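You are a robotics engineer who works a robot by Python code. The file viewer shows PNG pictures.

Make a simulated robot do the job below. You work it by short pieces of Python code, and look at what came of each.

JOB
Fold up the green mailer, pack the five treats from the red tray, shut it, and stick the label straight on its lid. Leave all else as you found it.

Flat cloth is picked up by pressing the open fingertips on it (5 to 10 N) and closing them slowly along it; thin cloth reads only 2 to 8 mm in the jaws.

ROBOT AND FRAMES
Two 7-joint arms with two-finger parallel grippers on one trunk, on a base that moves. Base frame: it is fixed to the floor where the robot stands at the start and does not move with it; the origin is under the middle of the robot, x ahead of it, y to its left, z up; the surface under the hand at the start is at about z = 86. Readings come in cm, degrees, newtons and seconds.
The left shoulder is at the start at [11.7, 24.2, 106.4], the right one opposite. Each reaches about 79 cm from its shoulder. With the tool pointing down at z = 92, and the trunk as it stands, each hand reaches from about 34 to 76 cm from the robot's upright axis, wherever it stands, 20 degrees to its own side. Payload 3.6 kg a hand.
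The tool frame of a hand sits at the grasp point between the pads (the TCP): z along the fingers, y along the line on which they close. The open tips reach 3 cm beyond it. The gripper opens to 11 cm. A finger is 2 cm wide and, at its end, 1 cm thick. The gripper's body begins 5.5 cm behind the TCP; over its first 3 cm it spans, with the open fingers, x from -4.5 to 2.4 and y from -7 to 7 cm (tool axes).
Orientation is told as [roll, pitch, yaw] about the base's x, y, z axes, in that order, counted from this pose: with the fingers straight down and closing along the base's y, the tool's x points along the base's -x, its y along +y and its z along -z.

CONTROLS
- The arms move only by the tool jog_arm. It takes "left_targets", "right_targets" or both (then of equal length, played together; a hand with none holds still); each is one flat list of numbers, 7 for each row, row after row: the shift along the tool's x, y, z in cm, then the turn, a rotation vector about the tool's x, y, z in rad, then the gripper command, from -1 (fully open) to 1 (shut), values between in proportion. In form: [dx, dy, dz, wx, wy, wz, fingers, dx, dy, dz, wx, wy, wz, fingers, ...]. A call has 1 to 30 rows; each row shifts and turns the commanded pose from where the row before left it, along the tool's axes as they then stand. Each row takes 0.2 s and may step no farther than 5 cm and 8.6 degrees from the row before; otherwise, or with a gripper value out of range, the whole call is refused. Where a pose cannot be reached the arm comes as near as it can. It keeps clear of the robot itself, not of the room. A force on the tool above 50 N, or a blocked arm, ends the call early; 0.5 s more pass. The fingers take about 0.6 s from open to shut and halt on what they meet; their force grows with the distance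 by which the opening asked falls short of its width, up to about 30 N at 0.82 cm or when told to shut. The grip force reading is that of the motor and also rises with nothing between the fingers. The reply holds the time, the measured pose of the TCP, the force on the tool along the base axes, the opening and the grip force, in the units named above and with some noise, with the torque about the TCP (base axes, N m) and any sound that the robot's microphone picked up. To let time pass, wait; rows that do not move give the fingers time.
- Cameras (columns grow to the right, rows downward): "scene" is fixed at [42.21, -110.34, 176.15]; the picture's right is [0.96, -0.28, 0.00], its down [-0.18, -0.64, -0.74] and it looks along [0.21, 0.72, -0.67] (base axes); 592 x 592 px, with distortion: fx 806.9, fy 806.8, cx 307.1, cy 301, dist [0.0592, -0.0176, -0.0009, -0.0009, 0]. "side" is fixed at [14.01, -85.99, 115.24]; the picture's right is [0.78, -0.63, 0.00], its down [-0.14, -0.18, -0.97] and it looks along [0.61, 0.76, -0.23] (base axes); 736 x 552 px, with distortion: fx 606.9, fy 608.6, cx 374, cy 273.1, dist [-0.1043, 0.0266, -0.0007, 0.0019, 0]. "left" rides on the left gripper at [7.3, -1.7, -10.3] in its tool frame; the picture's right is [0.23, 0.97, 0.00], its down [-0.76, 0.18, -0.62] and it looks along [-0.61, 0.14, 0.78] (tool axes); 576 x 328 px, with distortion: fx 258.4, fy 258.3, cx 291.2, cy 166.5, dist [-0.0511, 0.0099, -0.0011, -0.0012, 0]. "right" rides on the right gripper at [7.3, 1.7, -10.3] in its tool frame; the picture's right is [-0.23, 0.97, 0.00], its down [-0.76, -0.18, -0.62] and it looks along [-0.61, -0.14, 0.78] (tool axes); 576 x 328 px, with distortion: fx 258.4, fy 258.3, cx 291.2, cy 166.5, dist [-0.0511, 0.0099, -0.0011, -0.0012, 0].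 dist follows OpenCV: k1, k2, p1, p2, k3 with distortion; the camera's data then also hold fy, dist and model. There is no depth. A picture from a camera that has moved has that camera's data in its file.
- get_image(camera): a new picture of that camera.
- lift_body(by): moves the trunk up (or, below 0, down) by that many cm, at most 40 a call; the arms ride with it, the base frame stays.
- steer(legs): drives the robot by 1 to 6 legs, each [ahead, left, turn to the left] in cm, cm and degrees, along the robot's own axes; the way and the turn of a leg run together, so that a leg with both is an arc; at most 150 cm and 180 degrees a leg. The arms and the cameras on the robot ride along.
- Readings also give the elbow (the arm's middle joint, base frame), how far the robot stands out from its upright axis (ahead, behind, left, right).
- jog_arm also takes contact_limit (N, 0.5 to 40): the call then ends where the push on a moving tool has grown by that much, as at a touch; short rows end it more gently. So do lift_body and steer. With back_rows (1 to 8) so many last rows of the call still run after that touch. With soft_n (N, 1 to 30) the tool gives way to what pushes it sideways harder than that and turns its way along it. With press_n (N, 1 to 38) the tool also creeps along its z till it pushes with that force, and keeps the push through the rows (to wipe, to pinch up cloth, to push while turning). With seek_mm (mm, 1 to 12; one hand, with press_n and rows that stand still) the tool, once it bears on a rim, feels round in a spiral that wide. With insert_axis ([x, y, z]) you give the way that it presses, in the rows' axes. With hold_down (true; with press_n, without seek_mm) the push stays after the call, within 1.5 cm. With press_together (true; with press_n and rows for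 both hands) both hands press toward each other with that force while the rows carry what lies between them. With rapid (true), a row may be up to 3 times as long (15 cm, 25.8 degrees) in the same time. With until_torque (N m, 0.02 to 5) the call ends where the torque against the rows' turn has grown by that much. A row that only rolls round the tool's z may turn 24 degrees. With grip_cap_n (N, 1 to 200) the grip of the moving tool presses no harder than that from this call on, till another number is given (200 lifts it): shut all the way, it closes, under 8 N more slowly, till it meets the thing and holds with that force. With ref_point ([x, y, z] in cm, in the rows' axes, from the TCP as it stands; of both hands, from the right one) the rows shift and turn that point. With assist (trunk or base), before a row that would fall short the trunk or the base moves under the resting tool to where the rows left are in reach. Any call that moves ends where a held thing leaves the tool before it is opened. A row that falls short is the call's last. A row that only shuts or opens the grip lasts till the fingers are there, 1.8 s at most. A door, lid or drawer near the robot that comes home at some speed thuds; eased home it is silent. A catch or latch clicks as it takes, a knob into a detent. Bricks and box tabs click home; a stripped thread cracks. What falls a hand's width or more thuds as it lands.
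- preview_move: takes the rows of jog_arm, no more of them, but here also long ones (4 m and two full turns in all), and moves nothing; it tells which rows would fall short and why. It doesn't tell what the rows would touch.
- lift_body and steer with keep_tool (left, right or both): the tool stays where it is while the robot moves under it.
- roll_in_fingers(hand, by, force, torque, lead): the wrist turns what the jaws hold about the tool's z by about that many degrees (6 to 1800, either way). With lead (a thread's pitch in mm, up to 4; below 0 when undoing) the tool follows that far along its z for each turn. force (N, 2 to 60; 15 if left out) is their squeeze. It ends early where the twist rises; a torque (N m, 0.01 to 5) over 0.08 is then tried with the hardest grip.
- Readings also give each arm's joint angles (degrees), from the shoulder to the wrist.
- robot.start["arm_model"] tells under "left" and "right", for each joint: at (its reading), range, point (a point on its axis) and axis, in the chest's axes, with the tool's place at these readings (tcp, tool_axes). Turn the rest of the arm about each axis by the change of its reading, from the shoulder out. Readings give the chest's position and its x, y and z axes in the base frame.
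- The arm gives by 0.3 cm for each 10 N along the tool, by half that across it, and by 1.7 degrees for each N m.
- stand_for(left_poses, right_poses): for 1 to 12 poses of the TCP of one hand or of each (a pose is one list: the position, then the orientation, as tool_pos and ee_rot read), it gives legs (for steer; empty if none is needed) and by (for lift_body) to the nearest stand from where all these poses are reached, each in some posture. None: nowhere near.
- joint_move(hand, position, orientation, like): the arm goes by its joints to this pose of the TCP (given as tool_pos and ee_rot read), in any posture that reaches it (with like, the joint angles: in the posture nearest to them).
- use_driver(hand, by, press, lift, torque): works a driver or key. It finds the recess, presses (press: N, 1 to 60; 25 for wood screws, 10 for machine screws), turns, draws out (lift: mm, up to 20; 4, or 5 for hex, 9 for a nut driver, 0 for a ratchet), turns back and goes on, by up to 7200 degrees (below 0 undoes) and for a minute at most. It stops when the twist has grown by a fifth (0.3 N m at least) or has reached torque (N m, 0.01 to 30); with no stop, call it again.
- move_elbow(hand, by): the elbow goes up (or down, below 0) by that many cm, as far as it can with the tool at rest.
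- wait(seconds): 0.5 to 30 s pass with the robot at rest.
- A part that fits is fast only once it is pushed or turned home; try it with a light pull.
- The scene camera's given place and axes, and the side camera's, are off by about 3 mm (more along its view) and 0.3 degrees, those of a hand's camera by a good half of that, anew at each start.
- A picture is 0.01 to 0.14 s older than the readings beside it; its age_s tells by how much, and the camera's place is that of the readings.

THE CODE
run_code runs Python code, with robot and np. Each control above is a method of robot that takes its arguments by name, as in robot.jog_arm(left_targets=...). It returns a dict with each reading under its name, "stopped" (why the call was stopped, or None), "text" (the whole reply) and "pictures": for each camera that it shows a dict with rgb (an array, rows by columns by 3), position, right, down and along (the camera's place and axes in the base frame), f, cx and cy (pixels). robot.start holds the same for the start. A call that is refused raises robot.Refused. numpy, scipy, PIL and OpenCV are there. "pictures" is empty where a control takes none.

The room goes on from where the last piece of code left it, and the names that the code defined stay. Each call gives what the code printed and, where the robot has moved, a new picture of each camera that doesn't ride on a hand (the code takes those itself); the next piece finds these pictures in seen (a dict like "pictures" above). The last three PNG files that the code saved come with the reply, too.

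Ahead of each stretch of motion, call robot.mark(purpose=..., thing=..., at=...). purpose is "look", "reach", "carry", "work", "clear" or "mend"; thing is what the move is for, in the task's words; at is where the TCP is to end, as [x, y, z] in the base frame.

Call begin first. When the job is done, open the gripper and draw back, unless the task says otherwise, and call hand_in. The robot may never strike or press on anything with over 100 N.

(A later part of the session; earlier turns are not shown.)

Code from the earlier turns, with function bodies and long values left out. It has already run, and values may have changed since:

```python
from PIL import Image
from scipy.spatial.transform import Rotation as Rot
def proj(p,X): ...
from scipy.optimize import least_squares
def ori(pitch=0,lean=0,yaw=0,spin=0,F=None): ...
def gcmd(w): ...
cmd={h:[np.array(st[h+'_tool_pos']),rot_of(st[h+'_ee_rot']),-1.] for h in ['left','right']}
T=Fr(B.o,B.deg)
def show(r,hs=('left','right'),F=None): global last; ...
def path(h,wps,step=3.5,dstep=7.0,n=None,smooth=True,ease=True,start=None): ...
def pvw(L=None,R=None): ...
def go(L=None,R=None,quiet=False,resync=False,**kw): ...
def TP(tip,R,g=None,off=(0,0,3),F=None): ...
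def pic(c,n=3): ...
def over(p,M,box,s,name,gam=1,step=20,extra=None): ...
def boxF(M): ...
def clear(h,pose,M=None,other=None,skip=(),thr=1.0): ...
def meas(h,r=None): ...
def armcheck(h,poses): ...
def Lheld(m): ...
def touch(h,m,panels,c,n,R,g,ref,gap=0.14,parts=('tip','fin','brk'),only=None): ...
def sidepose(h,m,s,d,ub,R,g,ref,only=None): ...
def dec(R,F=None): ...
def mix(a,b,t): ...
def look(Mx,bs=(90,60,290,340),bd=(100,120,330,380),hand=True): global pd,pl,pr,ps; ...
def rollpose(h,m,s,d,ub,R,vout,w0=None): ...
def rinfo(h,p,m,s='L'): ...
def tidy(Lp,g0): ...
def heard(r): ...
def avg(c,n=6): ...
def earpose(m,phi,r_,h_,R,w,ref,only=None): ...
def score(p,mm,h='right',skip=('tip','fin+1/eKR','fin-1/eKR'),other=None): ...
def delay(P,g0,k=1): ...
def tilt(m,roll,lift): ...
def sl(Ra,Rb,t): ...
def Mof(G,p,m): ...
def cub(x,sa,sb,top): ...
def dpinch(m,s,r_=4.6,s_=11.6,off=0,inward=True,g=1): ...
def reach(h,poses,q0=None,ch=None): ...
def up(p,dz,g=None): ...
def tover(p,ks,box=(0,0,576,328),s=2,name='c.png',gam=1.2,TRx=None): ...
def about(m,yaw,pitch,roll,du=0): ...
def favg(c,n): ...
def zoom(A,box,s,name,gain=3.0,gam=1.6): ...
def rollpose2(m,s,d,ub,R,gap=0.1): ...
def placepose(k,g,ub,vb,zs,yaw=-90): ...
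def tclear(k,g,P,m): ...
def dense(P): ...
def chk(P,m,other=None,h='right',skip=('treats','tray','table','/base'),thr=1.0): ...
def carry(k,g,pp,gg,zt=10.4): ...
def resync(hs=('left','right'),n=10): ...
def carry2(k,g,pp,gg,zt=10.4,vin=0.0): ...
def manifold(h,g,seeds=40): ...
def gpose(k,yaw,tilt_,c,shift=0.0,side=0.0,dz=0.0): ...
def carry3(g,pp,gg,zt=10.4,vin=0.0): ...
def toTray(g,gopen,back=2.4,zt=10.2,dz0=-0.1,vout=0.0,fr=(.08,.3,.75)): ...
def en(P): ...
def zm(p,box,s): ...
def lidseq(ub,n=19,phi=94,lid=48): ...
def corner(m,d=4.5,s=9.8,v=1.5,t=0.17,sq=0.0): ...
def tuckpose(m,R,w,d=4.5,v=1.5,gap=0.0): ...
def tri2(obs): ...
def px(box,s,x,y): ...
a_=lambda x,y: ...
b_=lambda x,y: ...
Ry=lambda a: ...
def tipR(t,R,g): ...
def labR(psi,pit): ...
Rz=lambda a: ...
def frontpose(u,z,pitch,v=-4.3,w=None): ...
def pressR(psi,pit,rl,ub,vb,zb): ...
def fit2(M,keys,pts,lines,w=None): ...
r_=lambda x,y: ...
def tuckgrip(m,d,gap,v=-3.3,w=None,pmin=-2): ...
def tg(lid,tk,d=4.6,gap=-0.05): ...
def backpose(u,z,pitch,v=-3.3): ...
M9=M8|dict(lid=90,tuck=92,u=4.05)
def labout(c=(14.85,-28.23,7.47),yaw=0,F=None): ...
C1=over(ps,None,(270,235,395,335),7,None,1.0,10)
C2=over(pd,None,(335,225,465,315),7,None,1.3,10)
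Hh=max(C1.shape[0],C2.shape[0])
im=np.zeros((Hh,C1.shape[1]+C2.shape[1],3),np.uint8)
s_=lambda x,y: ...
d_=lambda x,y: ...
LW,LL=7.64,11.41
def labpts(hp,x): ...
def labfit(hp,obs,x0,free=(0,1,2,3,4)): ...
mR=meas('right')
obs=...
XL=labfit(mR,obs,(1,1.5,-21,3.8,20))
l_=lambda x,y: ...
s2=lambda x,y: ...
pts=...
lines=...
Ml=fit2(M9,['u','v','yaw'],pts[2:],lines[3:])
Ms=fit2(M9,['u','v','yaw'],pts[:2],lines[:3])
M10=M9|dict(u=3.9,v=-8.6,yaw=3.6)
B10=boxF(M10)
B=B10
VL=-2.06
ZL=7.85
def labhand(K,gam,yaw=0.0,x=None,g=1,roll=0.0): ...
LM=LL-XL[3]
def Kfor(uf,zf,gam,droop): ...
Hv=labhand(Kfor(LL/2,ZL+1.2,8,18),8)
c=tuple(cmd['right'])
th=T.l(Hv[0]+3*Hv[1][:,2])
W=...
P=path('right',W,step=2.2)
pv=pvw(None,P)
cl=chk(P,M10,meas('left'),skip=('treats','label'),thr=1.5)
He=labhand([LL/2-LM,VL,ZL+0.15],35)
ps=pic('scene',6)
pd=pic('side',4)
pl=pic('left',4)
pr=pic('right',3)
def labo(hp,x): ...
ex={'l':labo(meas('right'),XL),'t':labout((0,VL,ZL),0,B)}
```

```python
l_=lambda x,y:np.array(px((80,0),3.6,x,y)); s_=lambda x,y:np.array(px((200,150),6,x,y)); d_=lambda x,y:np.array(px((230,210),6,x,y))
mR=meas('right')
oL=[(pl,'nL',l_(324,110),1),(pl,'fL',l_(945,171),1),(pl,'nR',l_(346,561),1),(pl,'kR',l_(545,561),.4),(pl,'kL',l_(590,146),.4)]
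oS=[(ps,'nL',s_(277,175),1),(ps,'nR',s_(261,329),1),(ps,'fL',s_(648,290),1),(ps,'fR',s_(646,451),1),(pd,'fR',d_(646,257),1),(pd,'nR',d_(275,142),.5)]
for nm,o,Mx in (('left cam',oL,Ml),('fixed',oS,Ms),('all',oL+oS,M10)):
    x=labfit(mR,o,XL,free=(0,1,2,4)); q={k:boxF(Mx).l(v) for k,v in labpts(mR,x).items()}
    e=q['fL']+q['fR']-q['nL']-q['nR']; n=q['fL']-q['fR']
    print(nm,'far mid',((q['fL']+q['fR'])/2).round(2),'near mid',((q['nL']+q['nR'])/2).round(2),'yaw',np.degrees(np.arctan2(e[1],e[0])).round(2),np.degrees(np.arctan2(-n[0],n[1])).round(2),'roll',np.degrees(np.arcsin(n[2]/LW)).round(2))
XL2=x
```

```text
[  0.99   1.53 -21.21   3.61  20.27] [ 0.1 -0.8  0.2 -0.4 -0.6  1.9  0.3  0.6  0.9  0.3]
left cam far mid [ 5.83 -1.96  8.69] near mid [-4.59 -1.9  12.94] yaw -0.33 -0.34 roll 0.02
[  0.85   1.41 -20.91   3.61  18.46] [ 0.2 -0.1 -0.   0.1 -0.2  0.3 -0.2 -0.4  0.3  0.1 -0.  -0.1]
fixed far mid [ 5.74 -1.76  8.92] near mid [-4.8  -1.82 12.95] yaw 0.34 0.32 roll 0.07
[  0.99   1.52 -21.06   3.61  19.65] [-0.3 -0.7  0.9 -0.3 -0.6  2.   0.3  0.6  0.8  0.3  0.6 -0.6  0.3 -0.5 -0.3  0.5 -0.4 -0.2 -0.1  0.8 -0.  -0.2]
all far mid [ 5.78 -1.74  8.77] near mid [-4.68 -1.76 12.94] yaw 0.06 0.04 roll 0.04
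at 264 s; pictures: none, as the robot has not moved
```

```python
XL=np.array([0.95,1.48,-21.05,3.61,19.3]); LM=LL-XL[3]
errR=cmd['right'][0]-mR[0]; dRr=cmd['right'][1]@mR[1].T
def lh(K,gam): p=labhand(K,gam); return (p[0]+errR,p[1],1)
UF=LL/2; ZFar=7.97
P=[lh(Kfor(UF,ZFar+0.35,8,19.3),8),lh(Kfor(UF,ZFar,8,19.3),8)]
for f in (0.12,0.28,0.45,0.62,0.78,0.9,1.0):
    t=np.radians(27.3*(1-f)-0.5*f); P.append(lh([UF-LM*np.cos(t),VL,ZFar+LM*np.sin(t)],8+25*min(1,f*1.1)))
Pend=[lh([UF-LM,VL,z],33) for z in (7.7,7.5)]
for p in P+Pend: print(B.l(p[0]+p[1]@np.array([-1,-1,3])),B.l(p[0]+p[1]@np.array([1,-1,3]))[2].round(2),clear('right',p,M10,meas('left'),skip=('treats','label','tip'),thr=0.6))
pv=pvw(None,P+Pend); print(pv); assert pv.startswith('every')
robot.mark(purpose='carry',thing='label',at=[float(x) for x in Pend[-1][0]])
r=go(None,P+Pend,contact_limit=5); cmd['right'][2]=1
ps=pic('scene',4); pd=pic('side',4); pl=pic('left',4); pr=pic('right',3)
ex={'t':labout((0,VL,ZL),0,B)}
Image.fromarray(over(ps,None,(200,150,340,300),6,None,1.1,10,extra=ex)).save('a.png'); Image.fromarray(np.vstack([over(pl,None,(80,0,420,200),3,None,1.0,10,extra=ex),over(pr,None,(120,0,460,200),3,None,1.0,10)])).save('b.png'); Image.fromarray(over(pd,None,(230,210,390,330),6,None,1.2,10,extra=ex)).save('c.png')
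```

```text
[-2.96 -3.53 11.13] 11.23 {}
[-2.96 -3.53 10.78] 10.88 {}
[-3.2  -3.53 10.47] 10.61 {}
[-3.47 -3.53 10.04] 10.23 {}
[-3.7  -3.53  9.56] 9.81 {}
[-3.87 -3.53  9.08] 9.38 {}
[-3.97 -3.53  8.61] 8.97 {}
[-4.   -3.53  8.27] 8.65 {}
[-4.01 -3.53  7.89] 8.29 {'fin-1/lid': 0.6}
[-4.01 -3.53  7.69] 8.08 {'fin-1/lid': 0.4}
[-4.01 -3.53  7.49] 7.88 {'fin-1/lid': 0.2}
every row is in reach
t 266.8 stopped: stopped in row 11 (right hand): the force on the tool changed by as much as was asked; the commanded pose now lies on the row's line, as far along as the tool got
  right tcp [-6.09 -3.53 10.38] tip [-3.75 -2.45  8.83] err [0.03 0.15 0.33] 0.5deg F [ 0.07 -0.92  0.7 ] M [0.08 0.05 0.02] open 0.02 30.1 elb [ -3. -46.  24.] q [ 113.    9.  -97.  113.   71. -110. -122.]
  | right joints allow a turn about the tool's z of: [300.0, -60.0]
  | stops so far: 2, the hardest at 53 N
  | stopped in row 11 (right hand): the force on the tool changed by as much as was asked; the commanded pose now lies on the row's line, as far along as the tool got
at 267 s; pictures: scene, side, a.png, b.png, c.png
```

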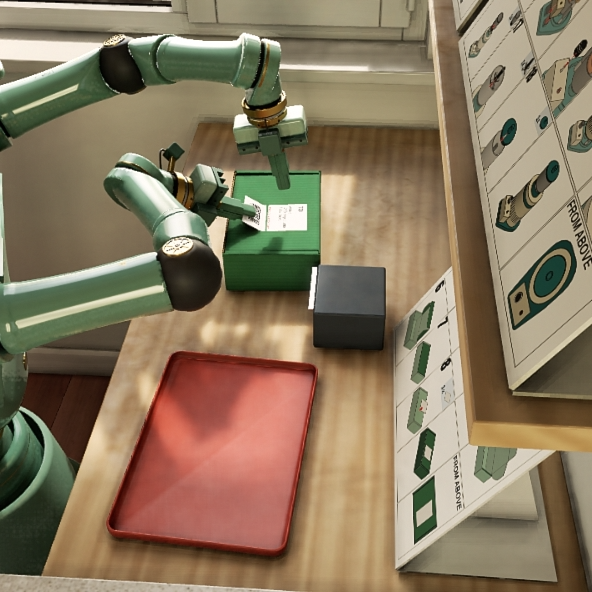

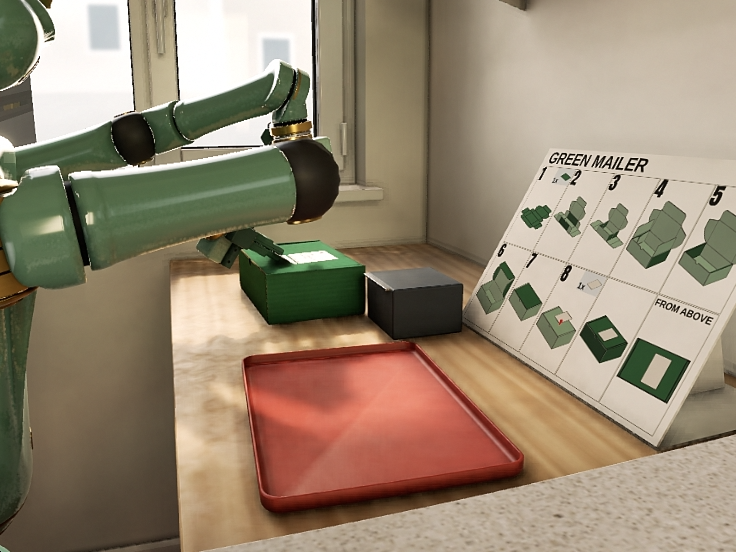

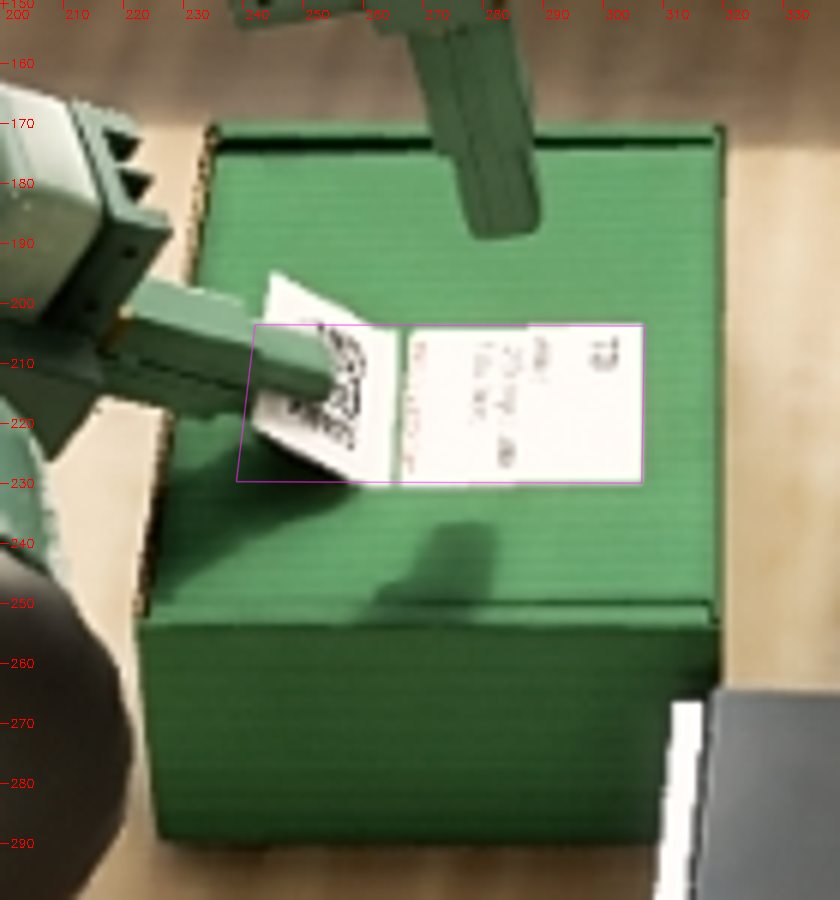

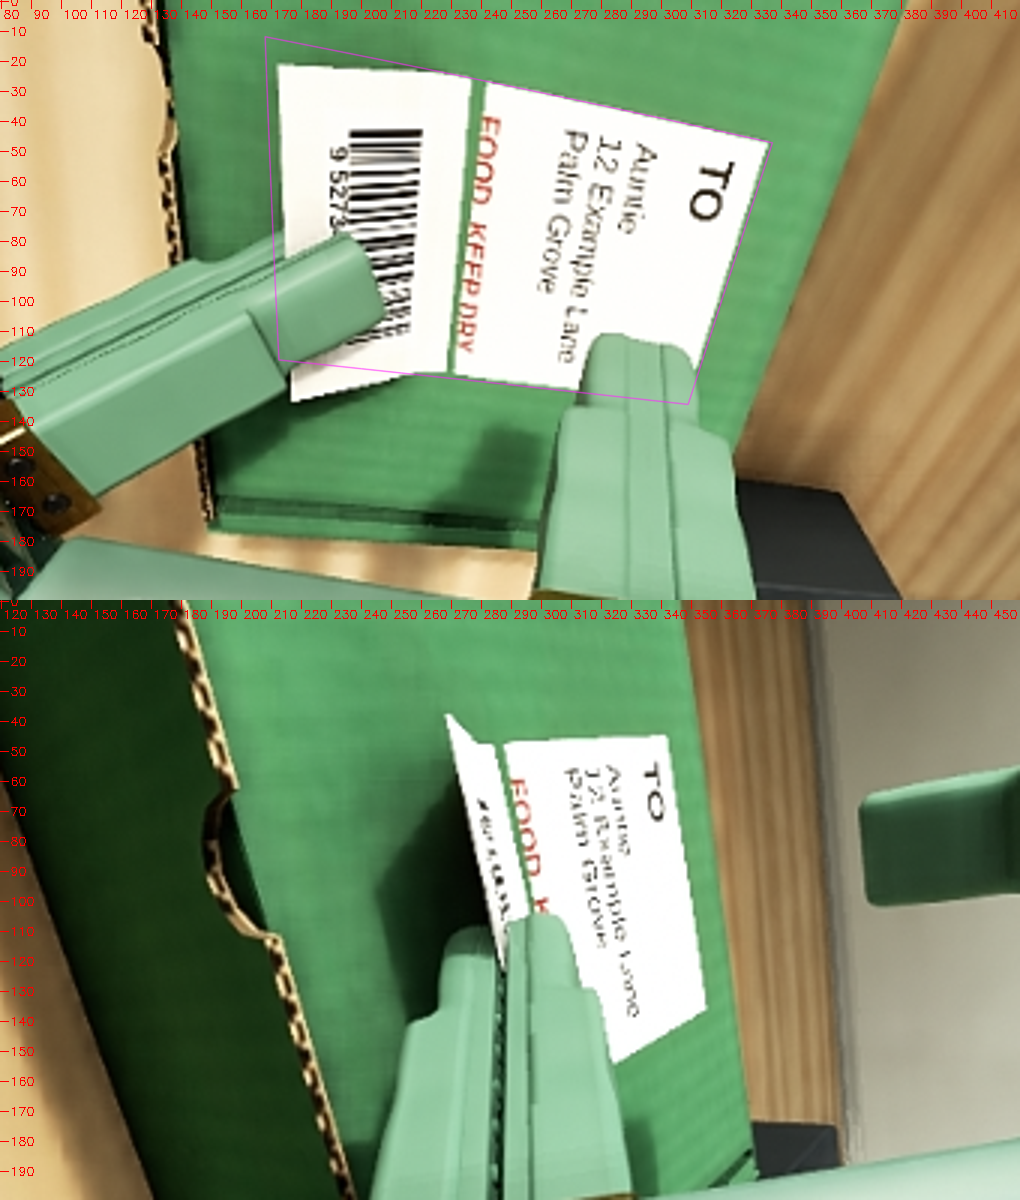

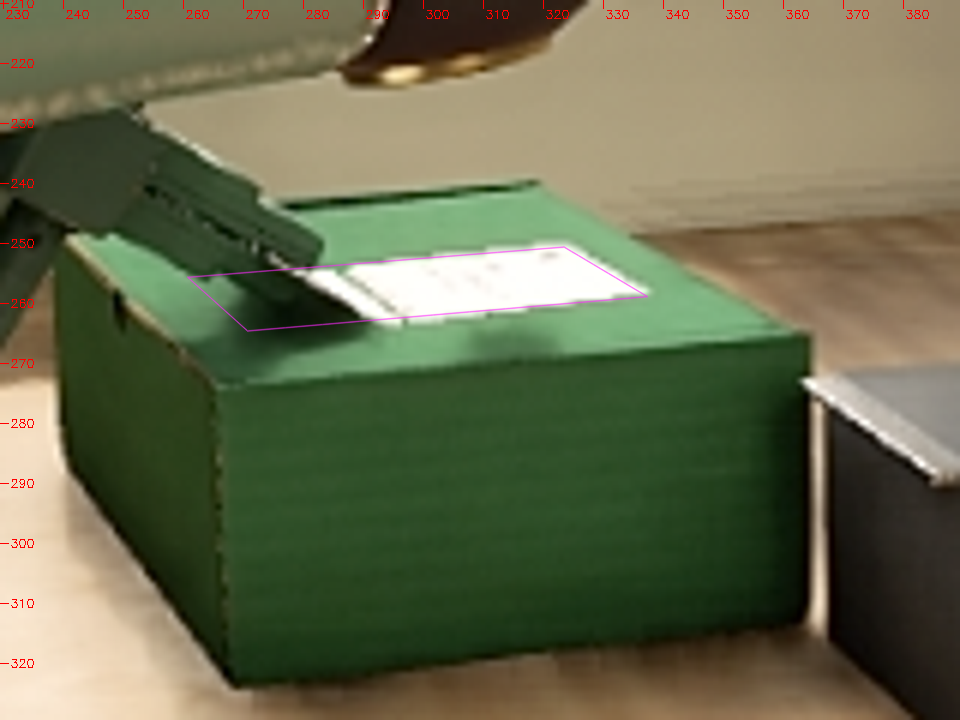

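```python
mR=meas('right'); RP_=ori(1.7,0,0,-90)
UA=2.4
pre=TP([UA,VL,8.6],RP_,1); dn=TP([UA,VL,7.45],RP_,1)
LD=path('left',[pre],step=2.0); LD2=path('left',[dn],n=3,ease=False,start=pre)
print(pvw(LD+LD2),chk(LD+LD2,None,mR,h='left',skip=('treats',),thr=1.5),armcheck('left',LD+LD2))
c=tuple(cmd['right']); g10=gcmd(1.0)
Ro=[(c[0]+0.55*c[1][:,1],c[1],g10)]
t0=B.l(c[0]+3*c[1][:,2]); print(t0,B.l(mR[0]+3*mR[1][:,2]))
Rend=labR(24,42)
W=[(Ro[0][0]+B.R@np.array([-3.2,-0.8,0.7]),c[1],g10),TP([-8.0,-8,13],sl(c[1],Rend,.4),gcmd(3)),tipR(T.w([-1.5,-29,17]),Rend,gcmd(8))]
RW=tidy(path('right',W,step=3.0,start=Ro[0]),g10)
print(len(RW),pvw(None,Ro+RW),chk(RW,M10,dn,skip=('treats','label'),thr=1.2),armcheck('right',RW))
print([round(5.5*(1-p[2]),1) for p in RW])
```

```text
every row is in reach {'body/o.body': 1.6} left elbow [-22.   1.  25.]..[-20.   3.  28.] clear (18.9, 'table') ikerr 0.000 q [ 113.    4.  -85.   53.  133. -121.  -16.]
[-3.75 -2.45  8.83] [-3.75 -2.45  8.83]
9 every row is in reach {'fin-1/F': 0.9, 'tip-1/lid': 0.0, 'fin-1/lid': 0.8, 'tip-1/tuck': 0.8, 'fin-1/tuck': 0.9, 'tip-1/F': 0.9} right elbow [ -4. -62.  25.]..[ -3. -45.  31.] clear (14.9, 'table') ikerr 0.000 q [ 127.   38.  -84.  137.  106. -117. -137.]
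[1.0, 1.3, 2.3, 3.3, 4.4, 5.5, 6.6, 7.5, 8.0]
at 267 s; pictures: scene, side
```

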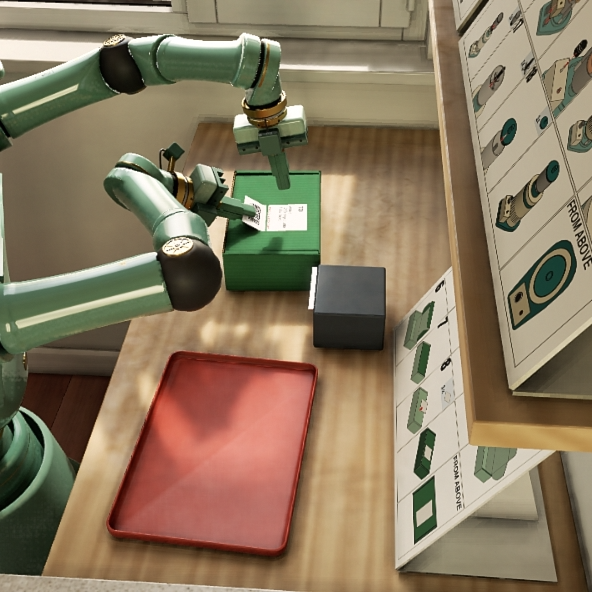

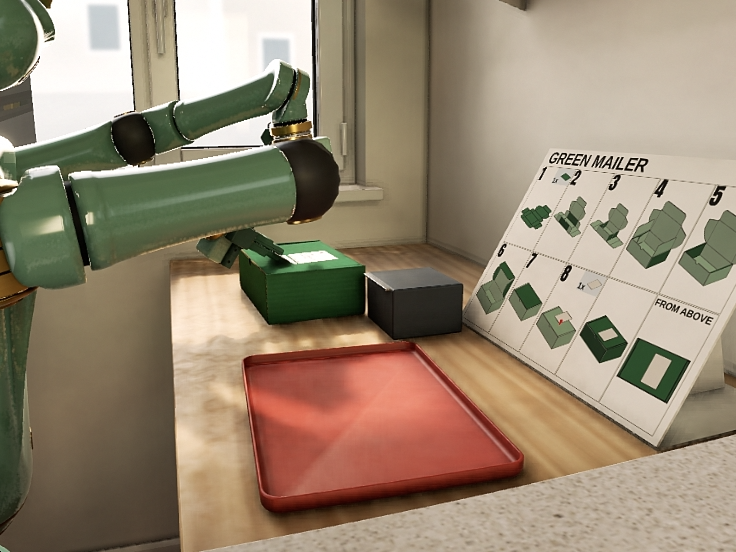

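```python
robot.mark(purpose='work',thing='label (press it on)',at=[float(x) for x in dn[0]])
r=go(LD,None)
r=go(LD2,None,contact_limit=9); cmd['left'][2]=1; show(r,('right',))
if r['left_force'][2]>2:
    RW=[(p[0],p[1],gcmd(w_)) for p,w_ in zip(RW,[1,1,1,2.5,4,5.5,7,8,8])]
    robot.mark(purpose='clear',thing='label',at=[float(x) for x in RW[-1][0]])
    r=go(None,Ro+Ro+RW); show(r,('left',))
ps=pic('scene',4); pd=pic('side',4); pl=pic('left',4)
Image.fromarray(over(ps,None,(200,150,340,300),6,None,1.1,10,extra=ex)).save('a.png'); Image.fromarray(over(pl,None,(60,0,520,230),2.6,None,1.0,20,extra=ex)).save('b.png'); Image.fromarray(over(pd,None,(230,210,390,330),6,None,1.2,10,extra=ex)).save('c.png')
```

```text
t 268.2 stopped: None
  left tcp [ 2.19 -1.99 11.47] tip [ 2.29 -2.    8.47] err [-0.12  0.07 -0.13] 0.2deg F [-0.63  0.02  0.6 ] M [ 0.01 -0.01  0.01] open 0.0 23.4 elb [-21.   1.  25.] q [ 114.    4.  -84.   54.  134. -122.  -14.]
  | left joints allow a turn about the tool's z of: [180.0, -210.0]
  | stops so far: 2, the hardest at 53 N
t 269.5 stopped: stopped in row 3 (left hand): the force on the tool changed by as much as was asked; the commanded pose now lies on the row's line, as far along as the tool got
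  left tcp [ 2.15 -1.96 10.88] tip [ 2.26 -1.96  7.88] err [-0.16  0.1   0.43] 0.5deg F [ 1.59 -0.78  1.3 ] M [-0.01 -0.   -0.04] open 0.0 23.5 elb [-21.   1.  25.] q [ 114.    5.  -84.   55.  133. -121.  -14.]
  | left joints allow a turn about the tool's z of: [180.0, -210.0]
  | stops so far: 2, the hardest at 53 N
  | stopped in row 3 (left hand): the force on the tool changed by as much as was asked; the commanded pose now lies on the row's line, as far along as the tool got
t 269.5 stopped: stopped in row 3 (left hand): the force on the tool changed by as much as was asked; the commanded pose now lies on the row's line, as far along as the tool got
  right tcp [-6.08 -3.53 10.38] tip [-3.74 -2.45  8.83] err [0.01 0.   0.  ] 0.2deg F [-0.39 -1.16  0.2 ] M [0.08 0.01 0.11] open 0.02 29.4 elb [ -3. -46.  24.] q [ 113.    9.  -97.  113.   71. -110. -122.]
  | left joints allow a turn about the tool's z of: [180.0, -210.0]
  | stops so far: 2, the hardest at 53 N
  | stopped in row 3 (left hand): the force on the tool changed by as much as was asked; the commanded pose now lies on the row's line, as far along as the tool got
at 270 s; pictures: scene, side, a.png, b.png, c.png
```

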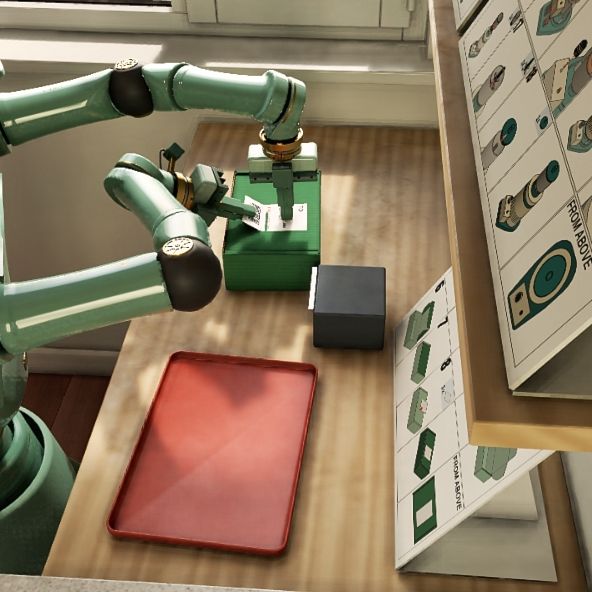

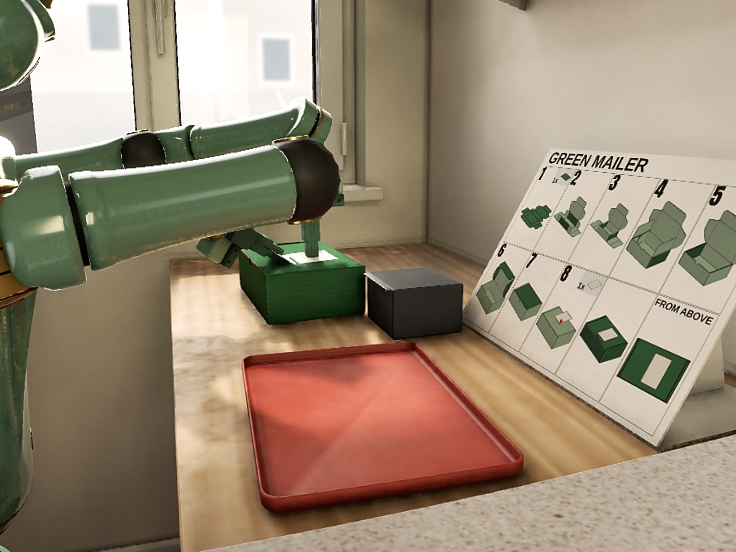

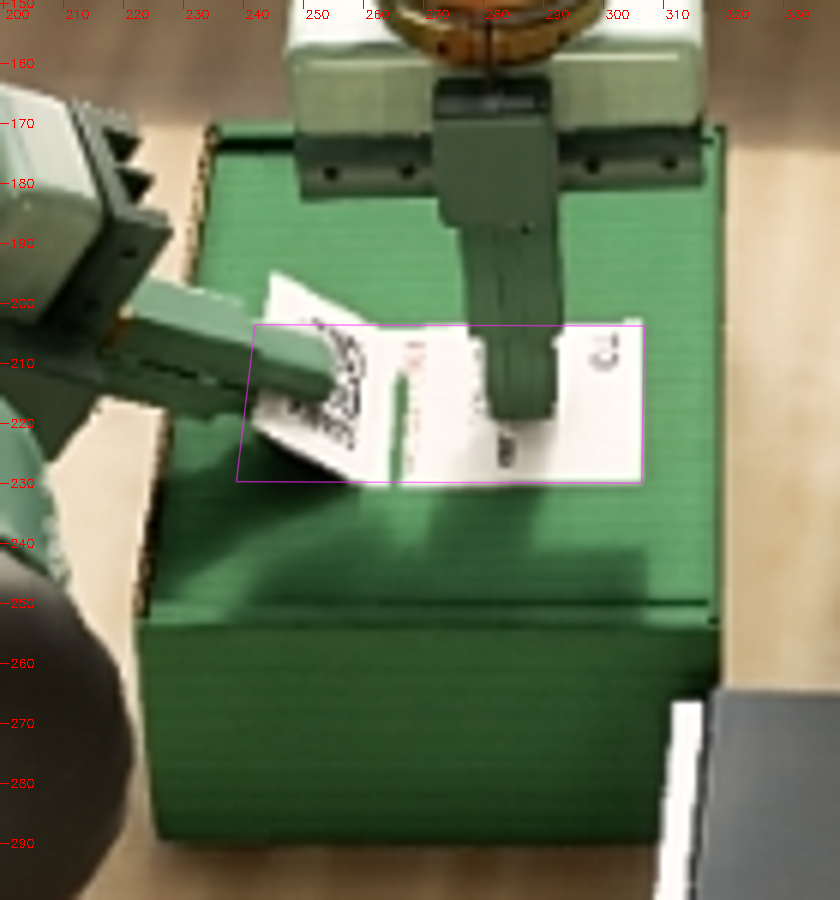

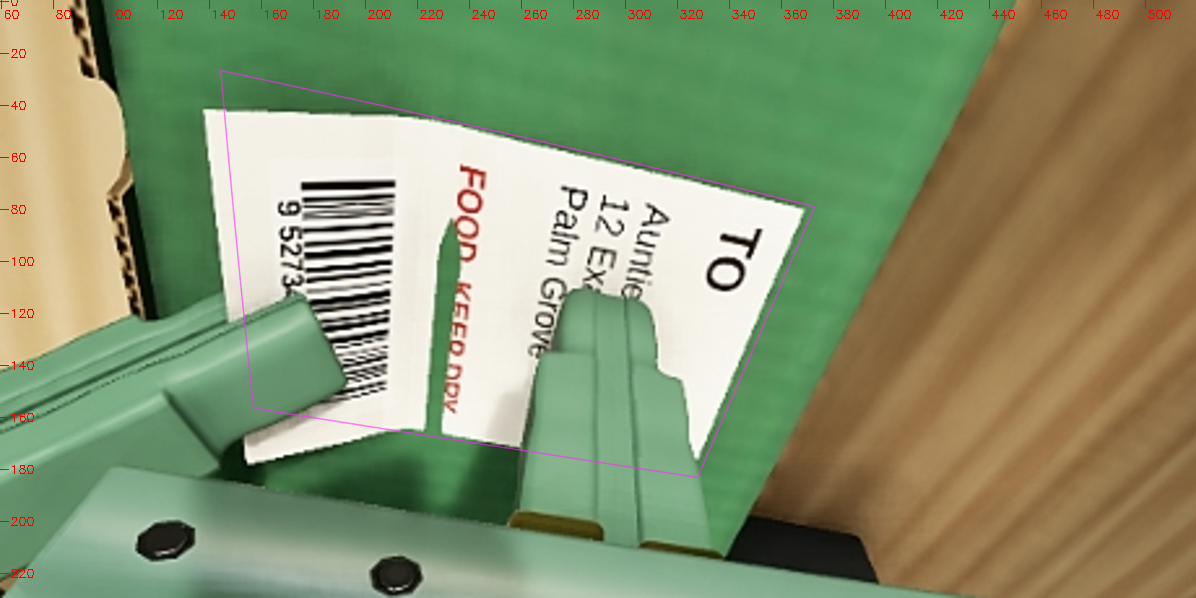

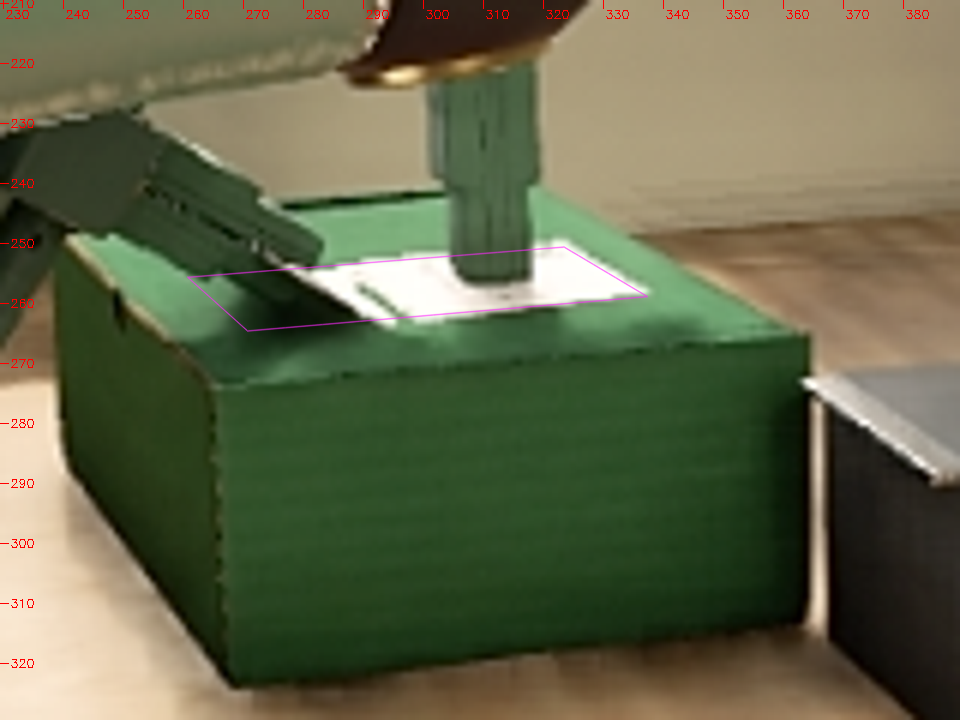

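```python
c=tuple(cmd['right']); Ro=[(c[0]+0.55*c[1][:,1],c[1],g10)]
W=[(Ro[0][0]+B.R@np.array([-3.2,-0.8,0.7]),c[1],g10),TP([-8.0,-8,13],sl(c[1],Rend,.4),gcmd(3)),tipR(T.w([-1.5,-29,17]),Rend,gcmd(8))]
RW=path('right',W,n=9,start=Ro[0]); RW=[(p[0],p[1],gcmd(w_)) for p,w_ in zip(RW,[1,1,1,2.5,4,5.5,7,8,8])]
Lh=[up(tuple(cmd['left']),-0.17)]
pv=pvw(Lh*11,Ro+Ro+RW); assert pv.startswith('every')
robot.mark(purpose='clear',thing='label',at=[float(x) for x in RW[-1][0]])
r=go(Lh*11,Ro+Ro+RW)
if r['stopped']: cmd['left'][2]=1
ps=pic('scene',4); pd=pic('side',4); pl=pic('left',4)
Image.fromarray(over(ps,None,(200,150,340,300),6,None,1.1,10,extra=ex)).save('a.png'); Image.fromarray(over(pl,None,(60,0,520,230),2.6,None,1.0,20,extra=ex)).save('b.png'); Image.fromarray(over(pd,None,(230,210,390,330),6,None,1.2,10,extra=ex)).save('c.png')
```

```text
t 272.2 stopped: None
  left tcp [ 2.12 -1.96 10.88] tip [ 2.23 -1.96  7.88] err [-0.   -0.01  0.23] 0.0deg F [ 1.56 -1.73  4.3 ] M [-0.02 -0.03  0.  ] open 0.0 23.3 elb [-21.   1.  25.] q [ 114.    5.  -84.   55.  133. -121.  -14.]
  right tcp [ -8.69 -20.95  18.98] tip [ -6.6  -20.17  16.98] err [ 0.07 -0.15  0.07] 0.2deg F [ 0.12 -0.07  0.4 ] M [-0.01  0.01 -0.04] open 8.01 0.0 elb [ -4. -62.  31.] q [ 128.   38.  -85.  137.  106. -116. -137.]
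  | left joints allow a turn about the tool's z of: [180.0, -210.0]
  | right joints allow a turn about the tool's z of: [310.0, -40.0]
  | stops so far: 2, the hardest at 53 N
at 272 s; pictures: scene, side, a.png, b.png, c.png
```

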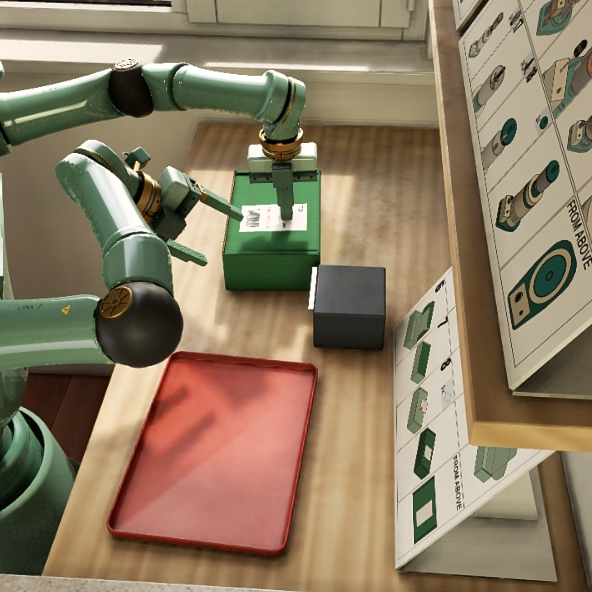

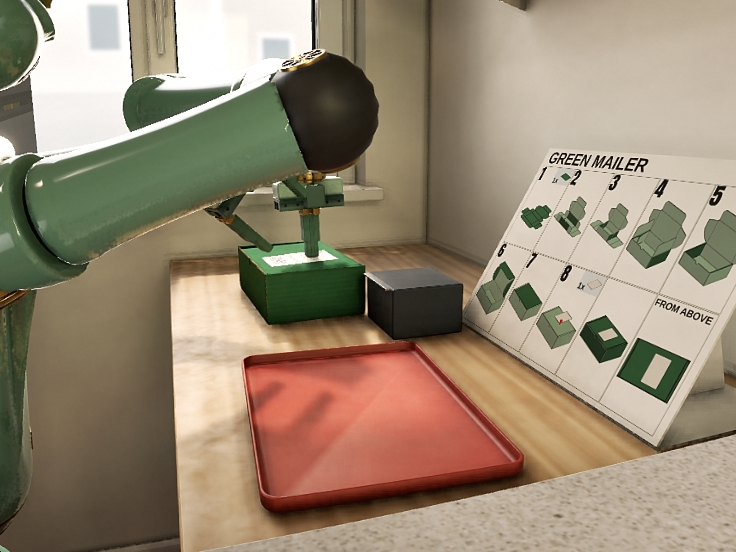

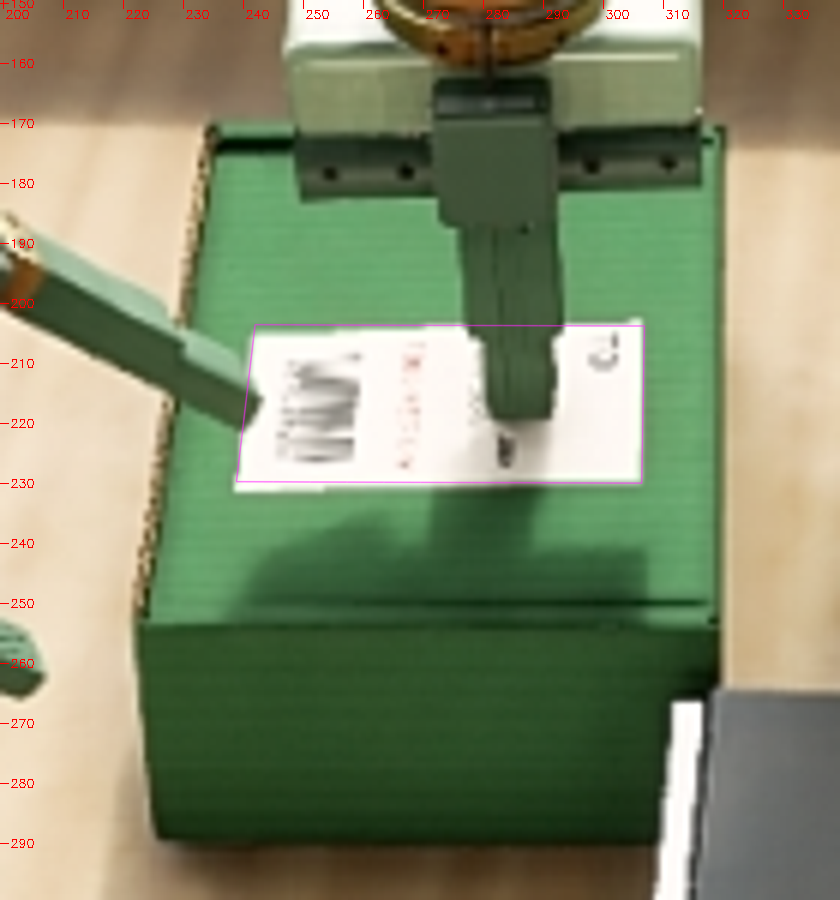

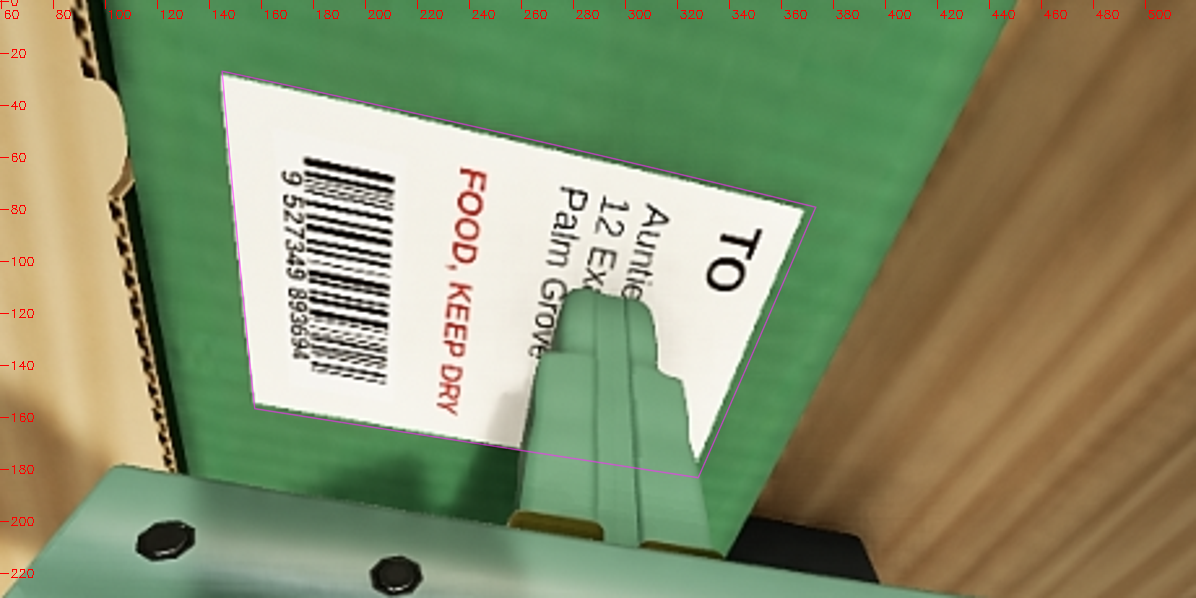

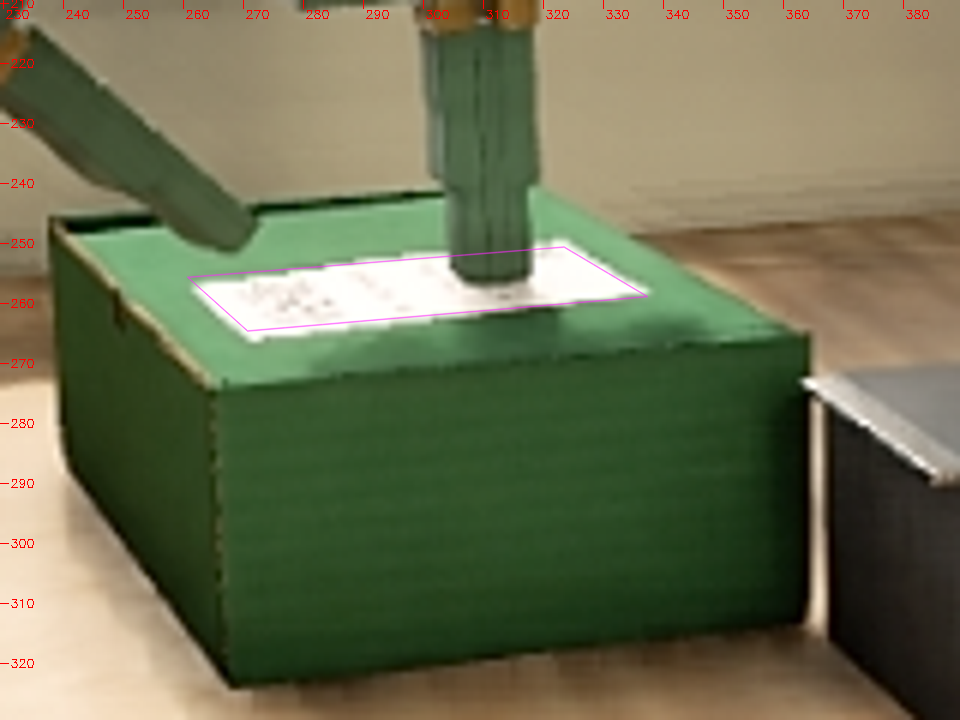

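```python
c=tuple(cmd['left']); P=[up(c,-0.25)]
n=9
for i in range(1,n+1):
    f=i/n; P.append((c[0]+B.R@np.array([-2.25*f,0,-0.25-0.08*f-0.03*f]),c[1],gcmd(9.2*f)))
P.append(P[-1])
pv=pvw(P); assert pv.startswith('every')
robot.mark(purpose='work',thing='label (smooth it down)',at=[float(x) for x in P[-1][0]])
r=go(P,None)
ps=pic('scene',4); pd=pic('side',4); pl=pic('left',4)
Image.fromarray(over(ps,None,(200,150,340,300),6,None,1.1,10,extra=ex)).save('a.png'); Image.fromarray(over(pl,None,(60,0,520,230),2.6,None,1.0,20,extra=ex)).save('b.png'); Image.fromarray(over(pd,None,(230,210,390,330),6,None,1.2,10,extra=ex)).save('c.png')
```

```text
t 273.6 stopped: stopped in row 5 (left hand): the force on the tool passed its limit at 66 N (the readings are from after the stop); the commanded pose is now the measured one
  left tcp [ 1.54 -1.92 10.81] tip [ 1.63 -1.93  7.81] err [1.67 0.02 0.52] 0.4deg F [-0.39  0.61  0.8 ] M [ 0.01 -0.02  0.  ] open 4.09 0.0 elb [-21.   2.  25.] q [ 114.    6.  -85.   57.  134. -121.  -13.]
  | left joints allow a turn about the tool's z of: [180.0, -210.0]
  | stops so far: 3, the hardest at 66 N
  | stopped in row 5 (left hand): the force on the tool passed its limit at 66 N (the readings are from after the stop); the commanded pose is now the measured one
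at 274 s; hardest force stop 66 N; pictures: scene, side, a.png, b.png, c.png
```

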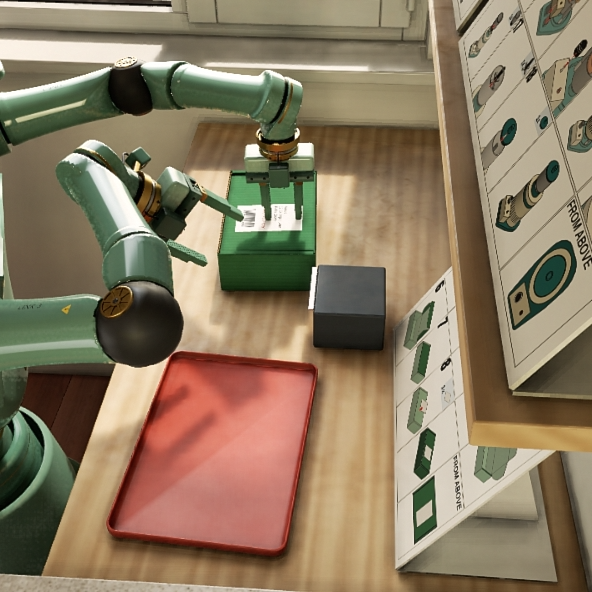

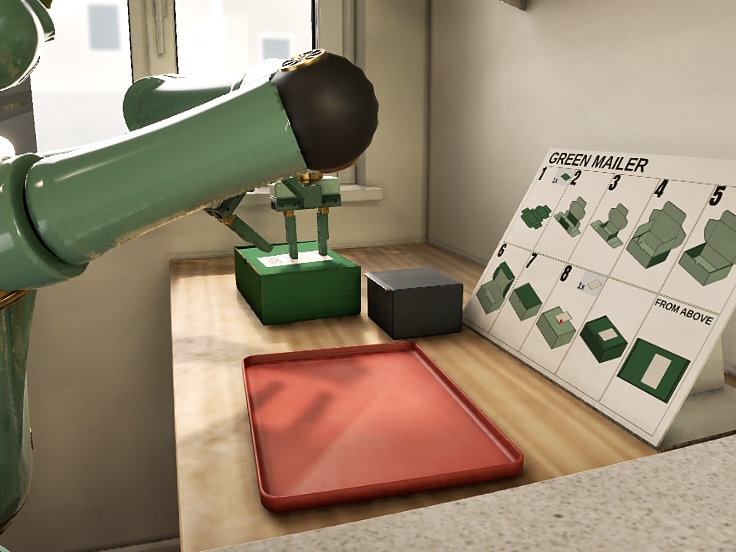

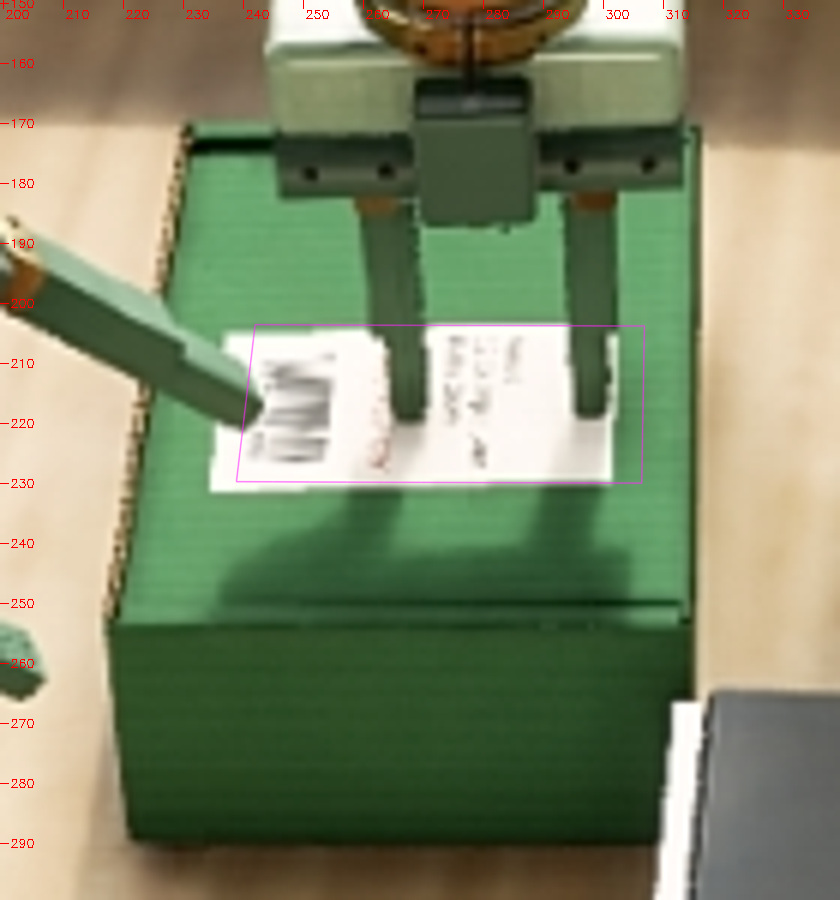

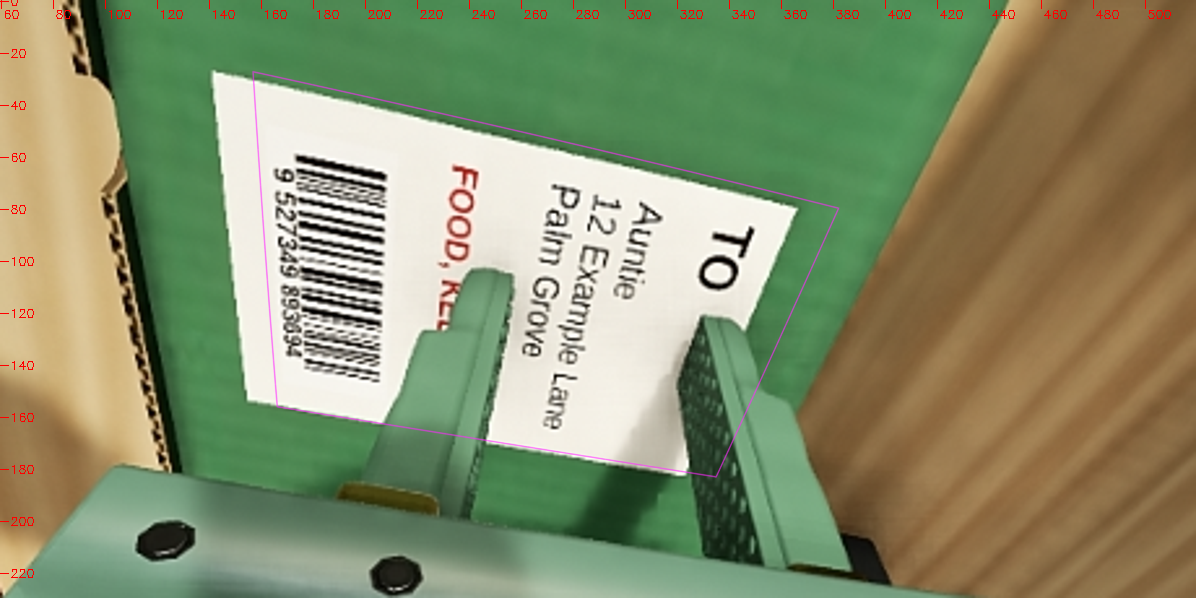

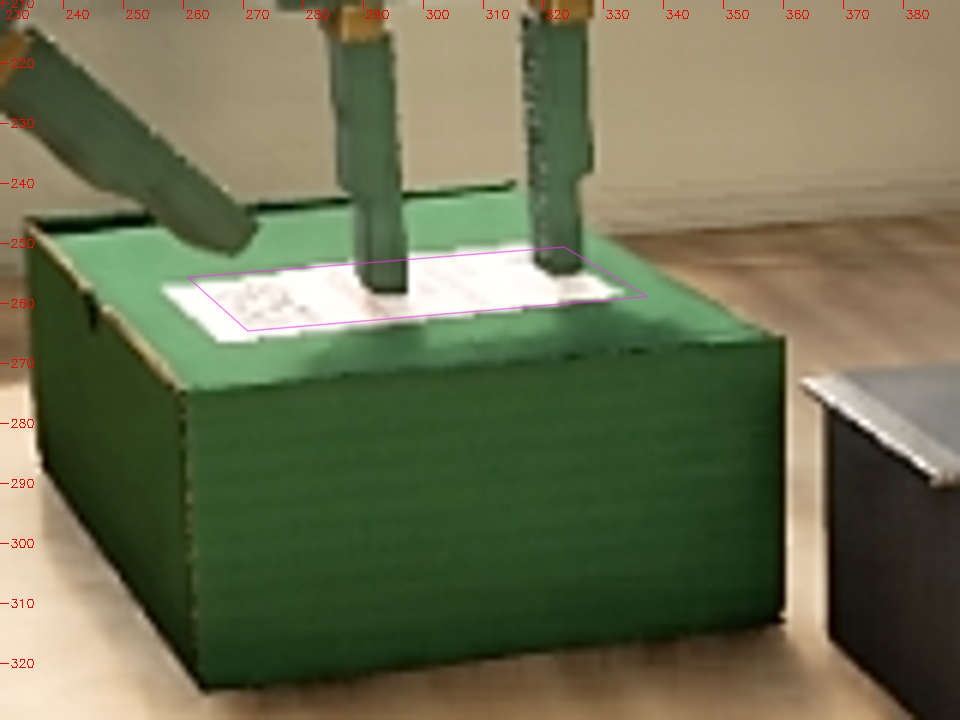

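```python
cmd['left'][2]=gcmd(4.1); c=tuple(cmd['left']); Rd=c[1]
def dab(u,zs,g):
    c=tuple(cmd['left'])
    A=path('left',[up(c,0.8),TP([u,VL,zs+0.55],Rd,g)],n=4); A=[(p[0],p[1],c[2] if i<2 else g) for i,p in enumerate(A)]
    robot.mark(purpose='work',thing='label (press it on)',at=[float(x) for x in TP([u,VL,zs],Rd)[0]])
    r=go(A+[A[-1]]*(1 if g!=c[2] else 0),None)
    if r['stopped']: return r
    r=go(path('left',[TP([u,VL,zs-0.55],Rd,g)],n=5,ease=False),None,contact_limit=8); cmd['left'][2]=g
    return r
r=dab(-2.75,7.72,gcmd(0.35))
if 'passed its limit' not in str(r['stopped']): r=dab(-5.2,7.63,gcmd(0.35))
ps=pic('scene',4); pd=pic('side',4); pl=pic('left',4)
Image.fromarray(over(ps,None,(200,150,340,300),6,None,1.1,10)).save('a.png'); Image.fromarray(over(pl,None,(120,0,576,260),2.6,None,1.0,20)).save('b.png')
```

```text
t 274.9 stopped: None
  left tcp [-2.79 -2.02 11.33] tip [-2.7  -2.02  8.33] err [0.05 0.03 0.06] 0.2deg F [-0.73 -0.01  0.2 ] M [-0.   -0.05  0.02] open 0.38 0.0 elb [-23.   6.  26.] q [ 115.   14.  -86.   75.  137. -120.   -4.]
  | left joints allow a turn about the tool's z of: [190.0, -210.0]
  | stops so far: 3, the hardest at 66 N
t 276.6 stopped: stopped in row 5 (left hand): the force on the tool changed by as much as was asked; the commanded pose now lies on the row's line, as far along as the tool got
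  left tcp [-2.76 -2.08 10.8 ] tip [-2.68 -2.07  7.8 ] err [ 0.08 -0.02  0.63] 0.3deg F [ 0.27 -0.55  2.4 ] M [ 0.   -0.01  0.02] open 0.38 0.5 elb [-22.   6.  26.] q [ 115.   14.  -86.   75.  136. -120.   -4.]
  | left joints allow a turn about the tool's z of: [190.0, -210.0]
  | stops so far: 3, the hardest at 66 N
  | stopped in row 5 (left hand): the force on the tool changed by as much as was asked; the commanded pose now lies on the row's line, as far along as the tool got
t 277.7 stopped: None
  left tcp [-5.41 -1.97 11.21] tip [-5.33 -1.97  8.21] err [-0.12  0.08  0.03] 0.2deg F [ 0.74 -0.72  0.2 ] M [-0.06 -0.06  0.02] open 0.38 0.1 elb [-24.   8.  26.] q [ 116.   18.  -87.   83.  138. -119.    0.]
  | left joints allow a turn about the tool's z of: [200.0, -210.0]
  | stops so far: 3, the hardest at 66 N
t 279.3 stopped: stopped in row 5 (left hand): the force on the tool changed by as much as was asked; the commanded pose now lies on the row's line, as far along as the tool got
  left tcp [-5.41 -1.95 10.7 ] tip [-5.3  -1.95  7.7 ] err [-0.12  0.11  0.62] 0.4deg F [-0.26 -0.18  1.5 ] M [-0.03 -0.01  0.  ] open 0.36 0.1 elb [-24.   8.  26.] q [ 115.   18.  -86.   84.  137. -118.   -0.]
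  | left joints allow a turn about the tool's z of: [200.0, -210.0]
  | stops so far: 3, the hardest at 66 N
  | stopped in row 5 (left hand): the force on the tool changed by as much as was asked; the commanded pose now lies on the row's line, as far along as the tool got
at 279 s; pictures: scene, side, a.png, b.png
```

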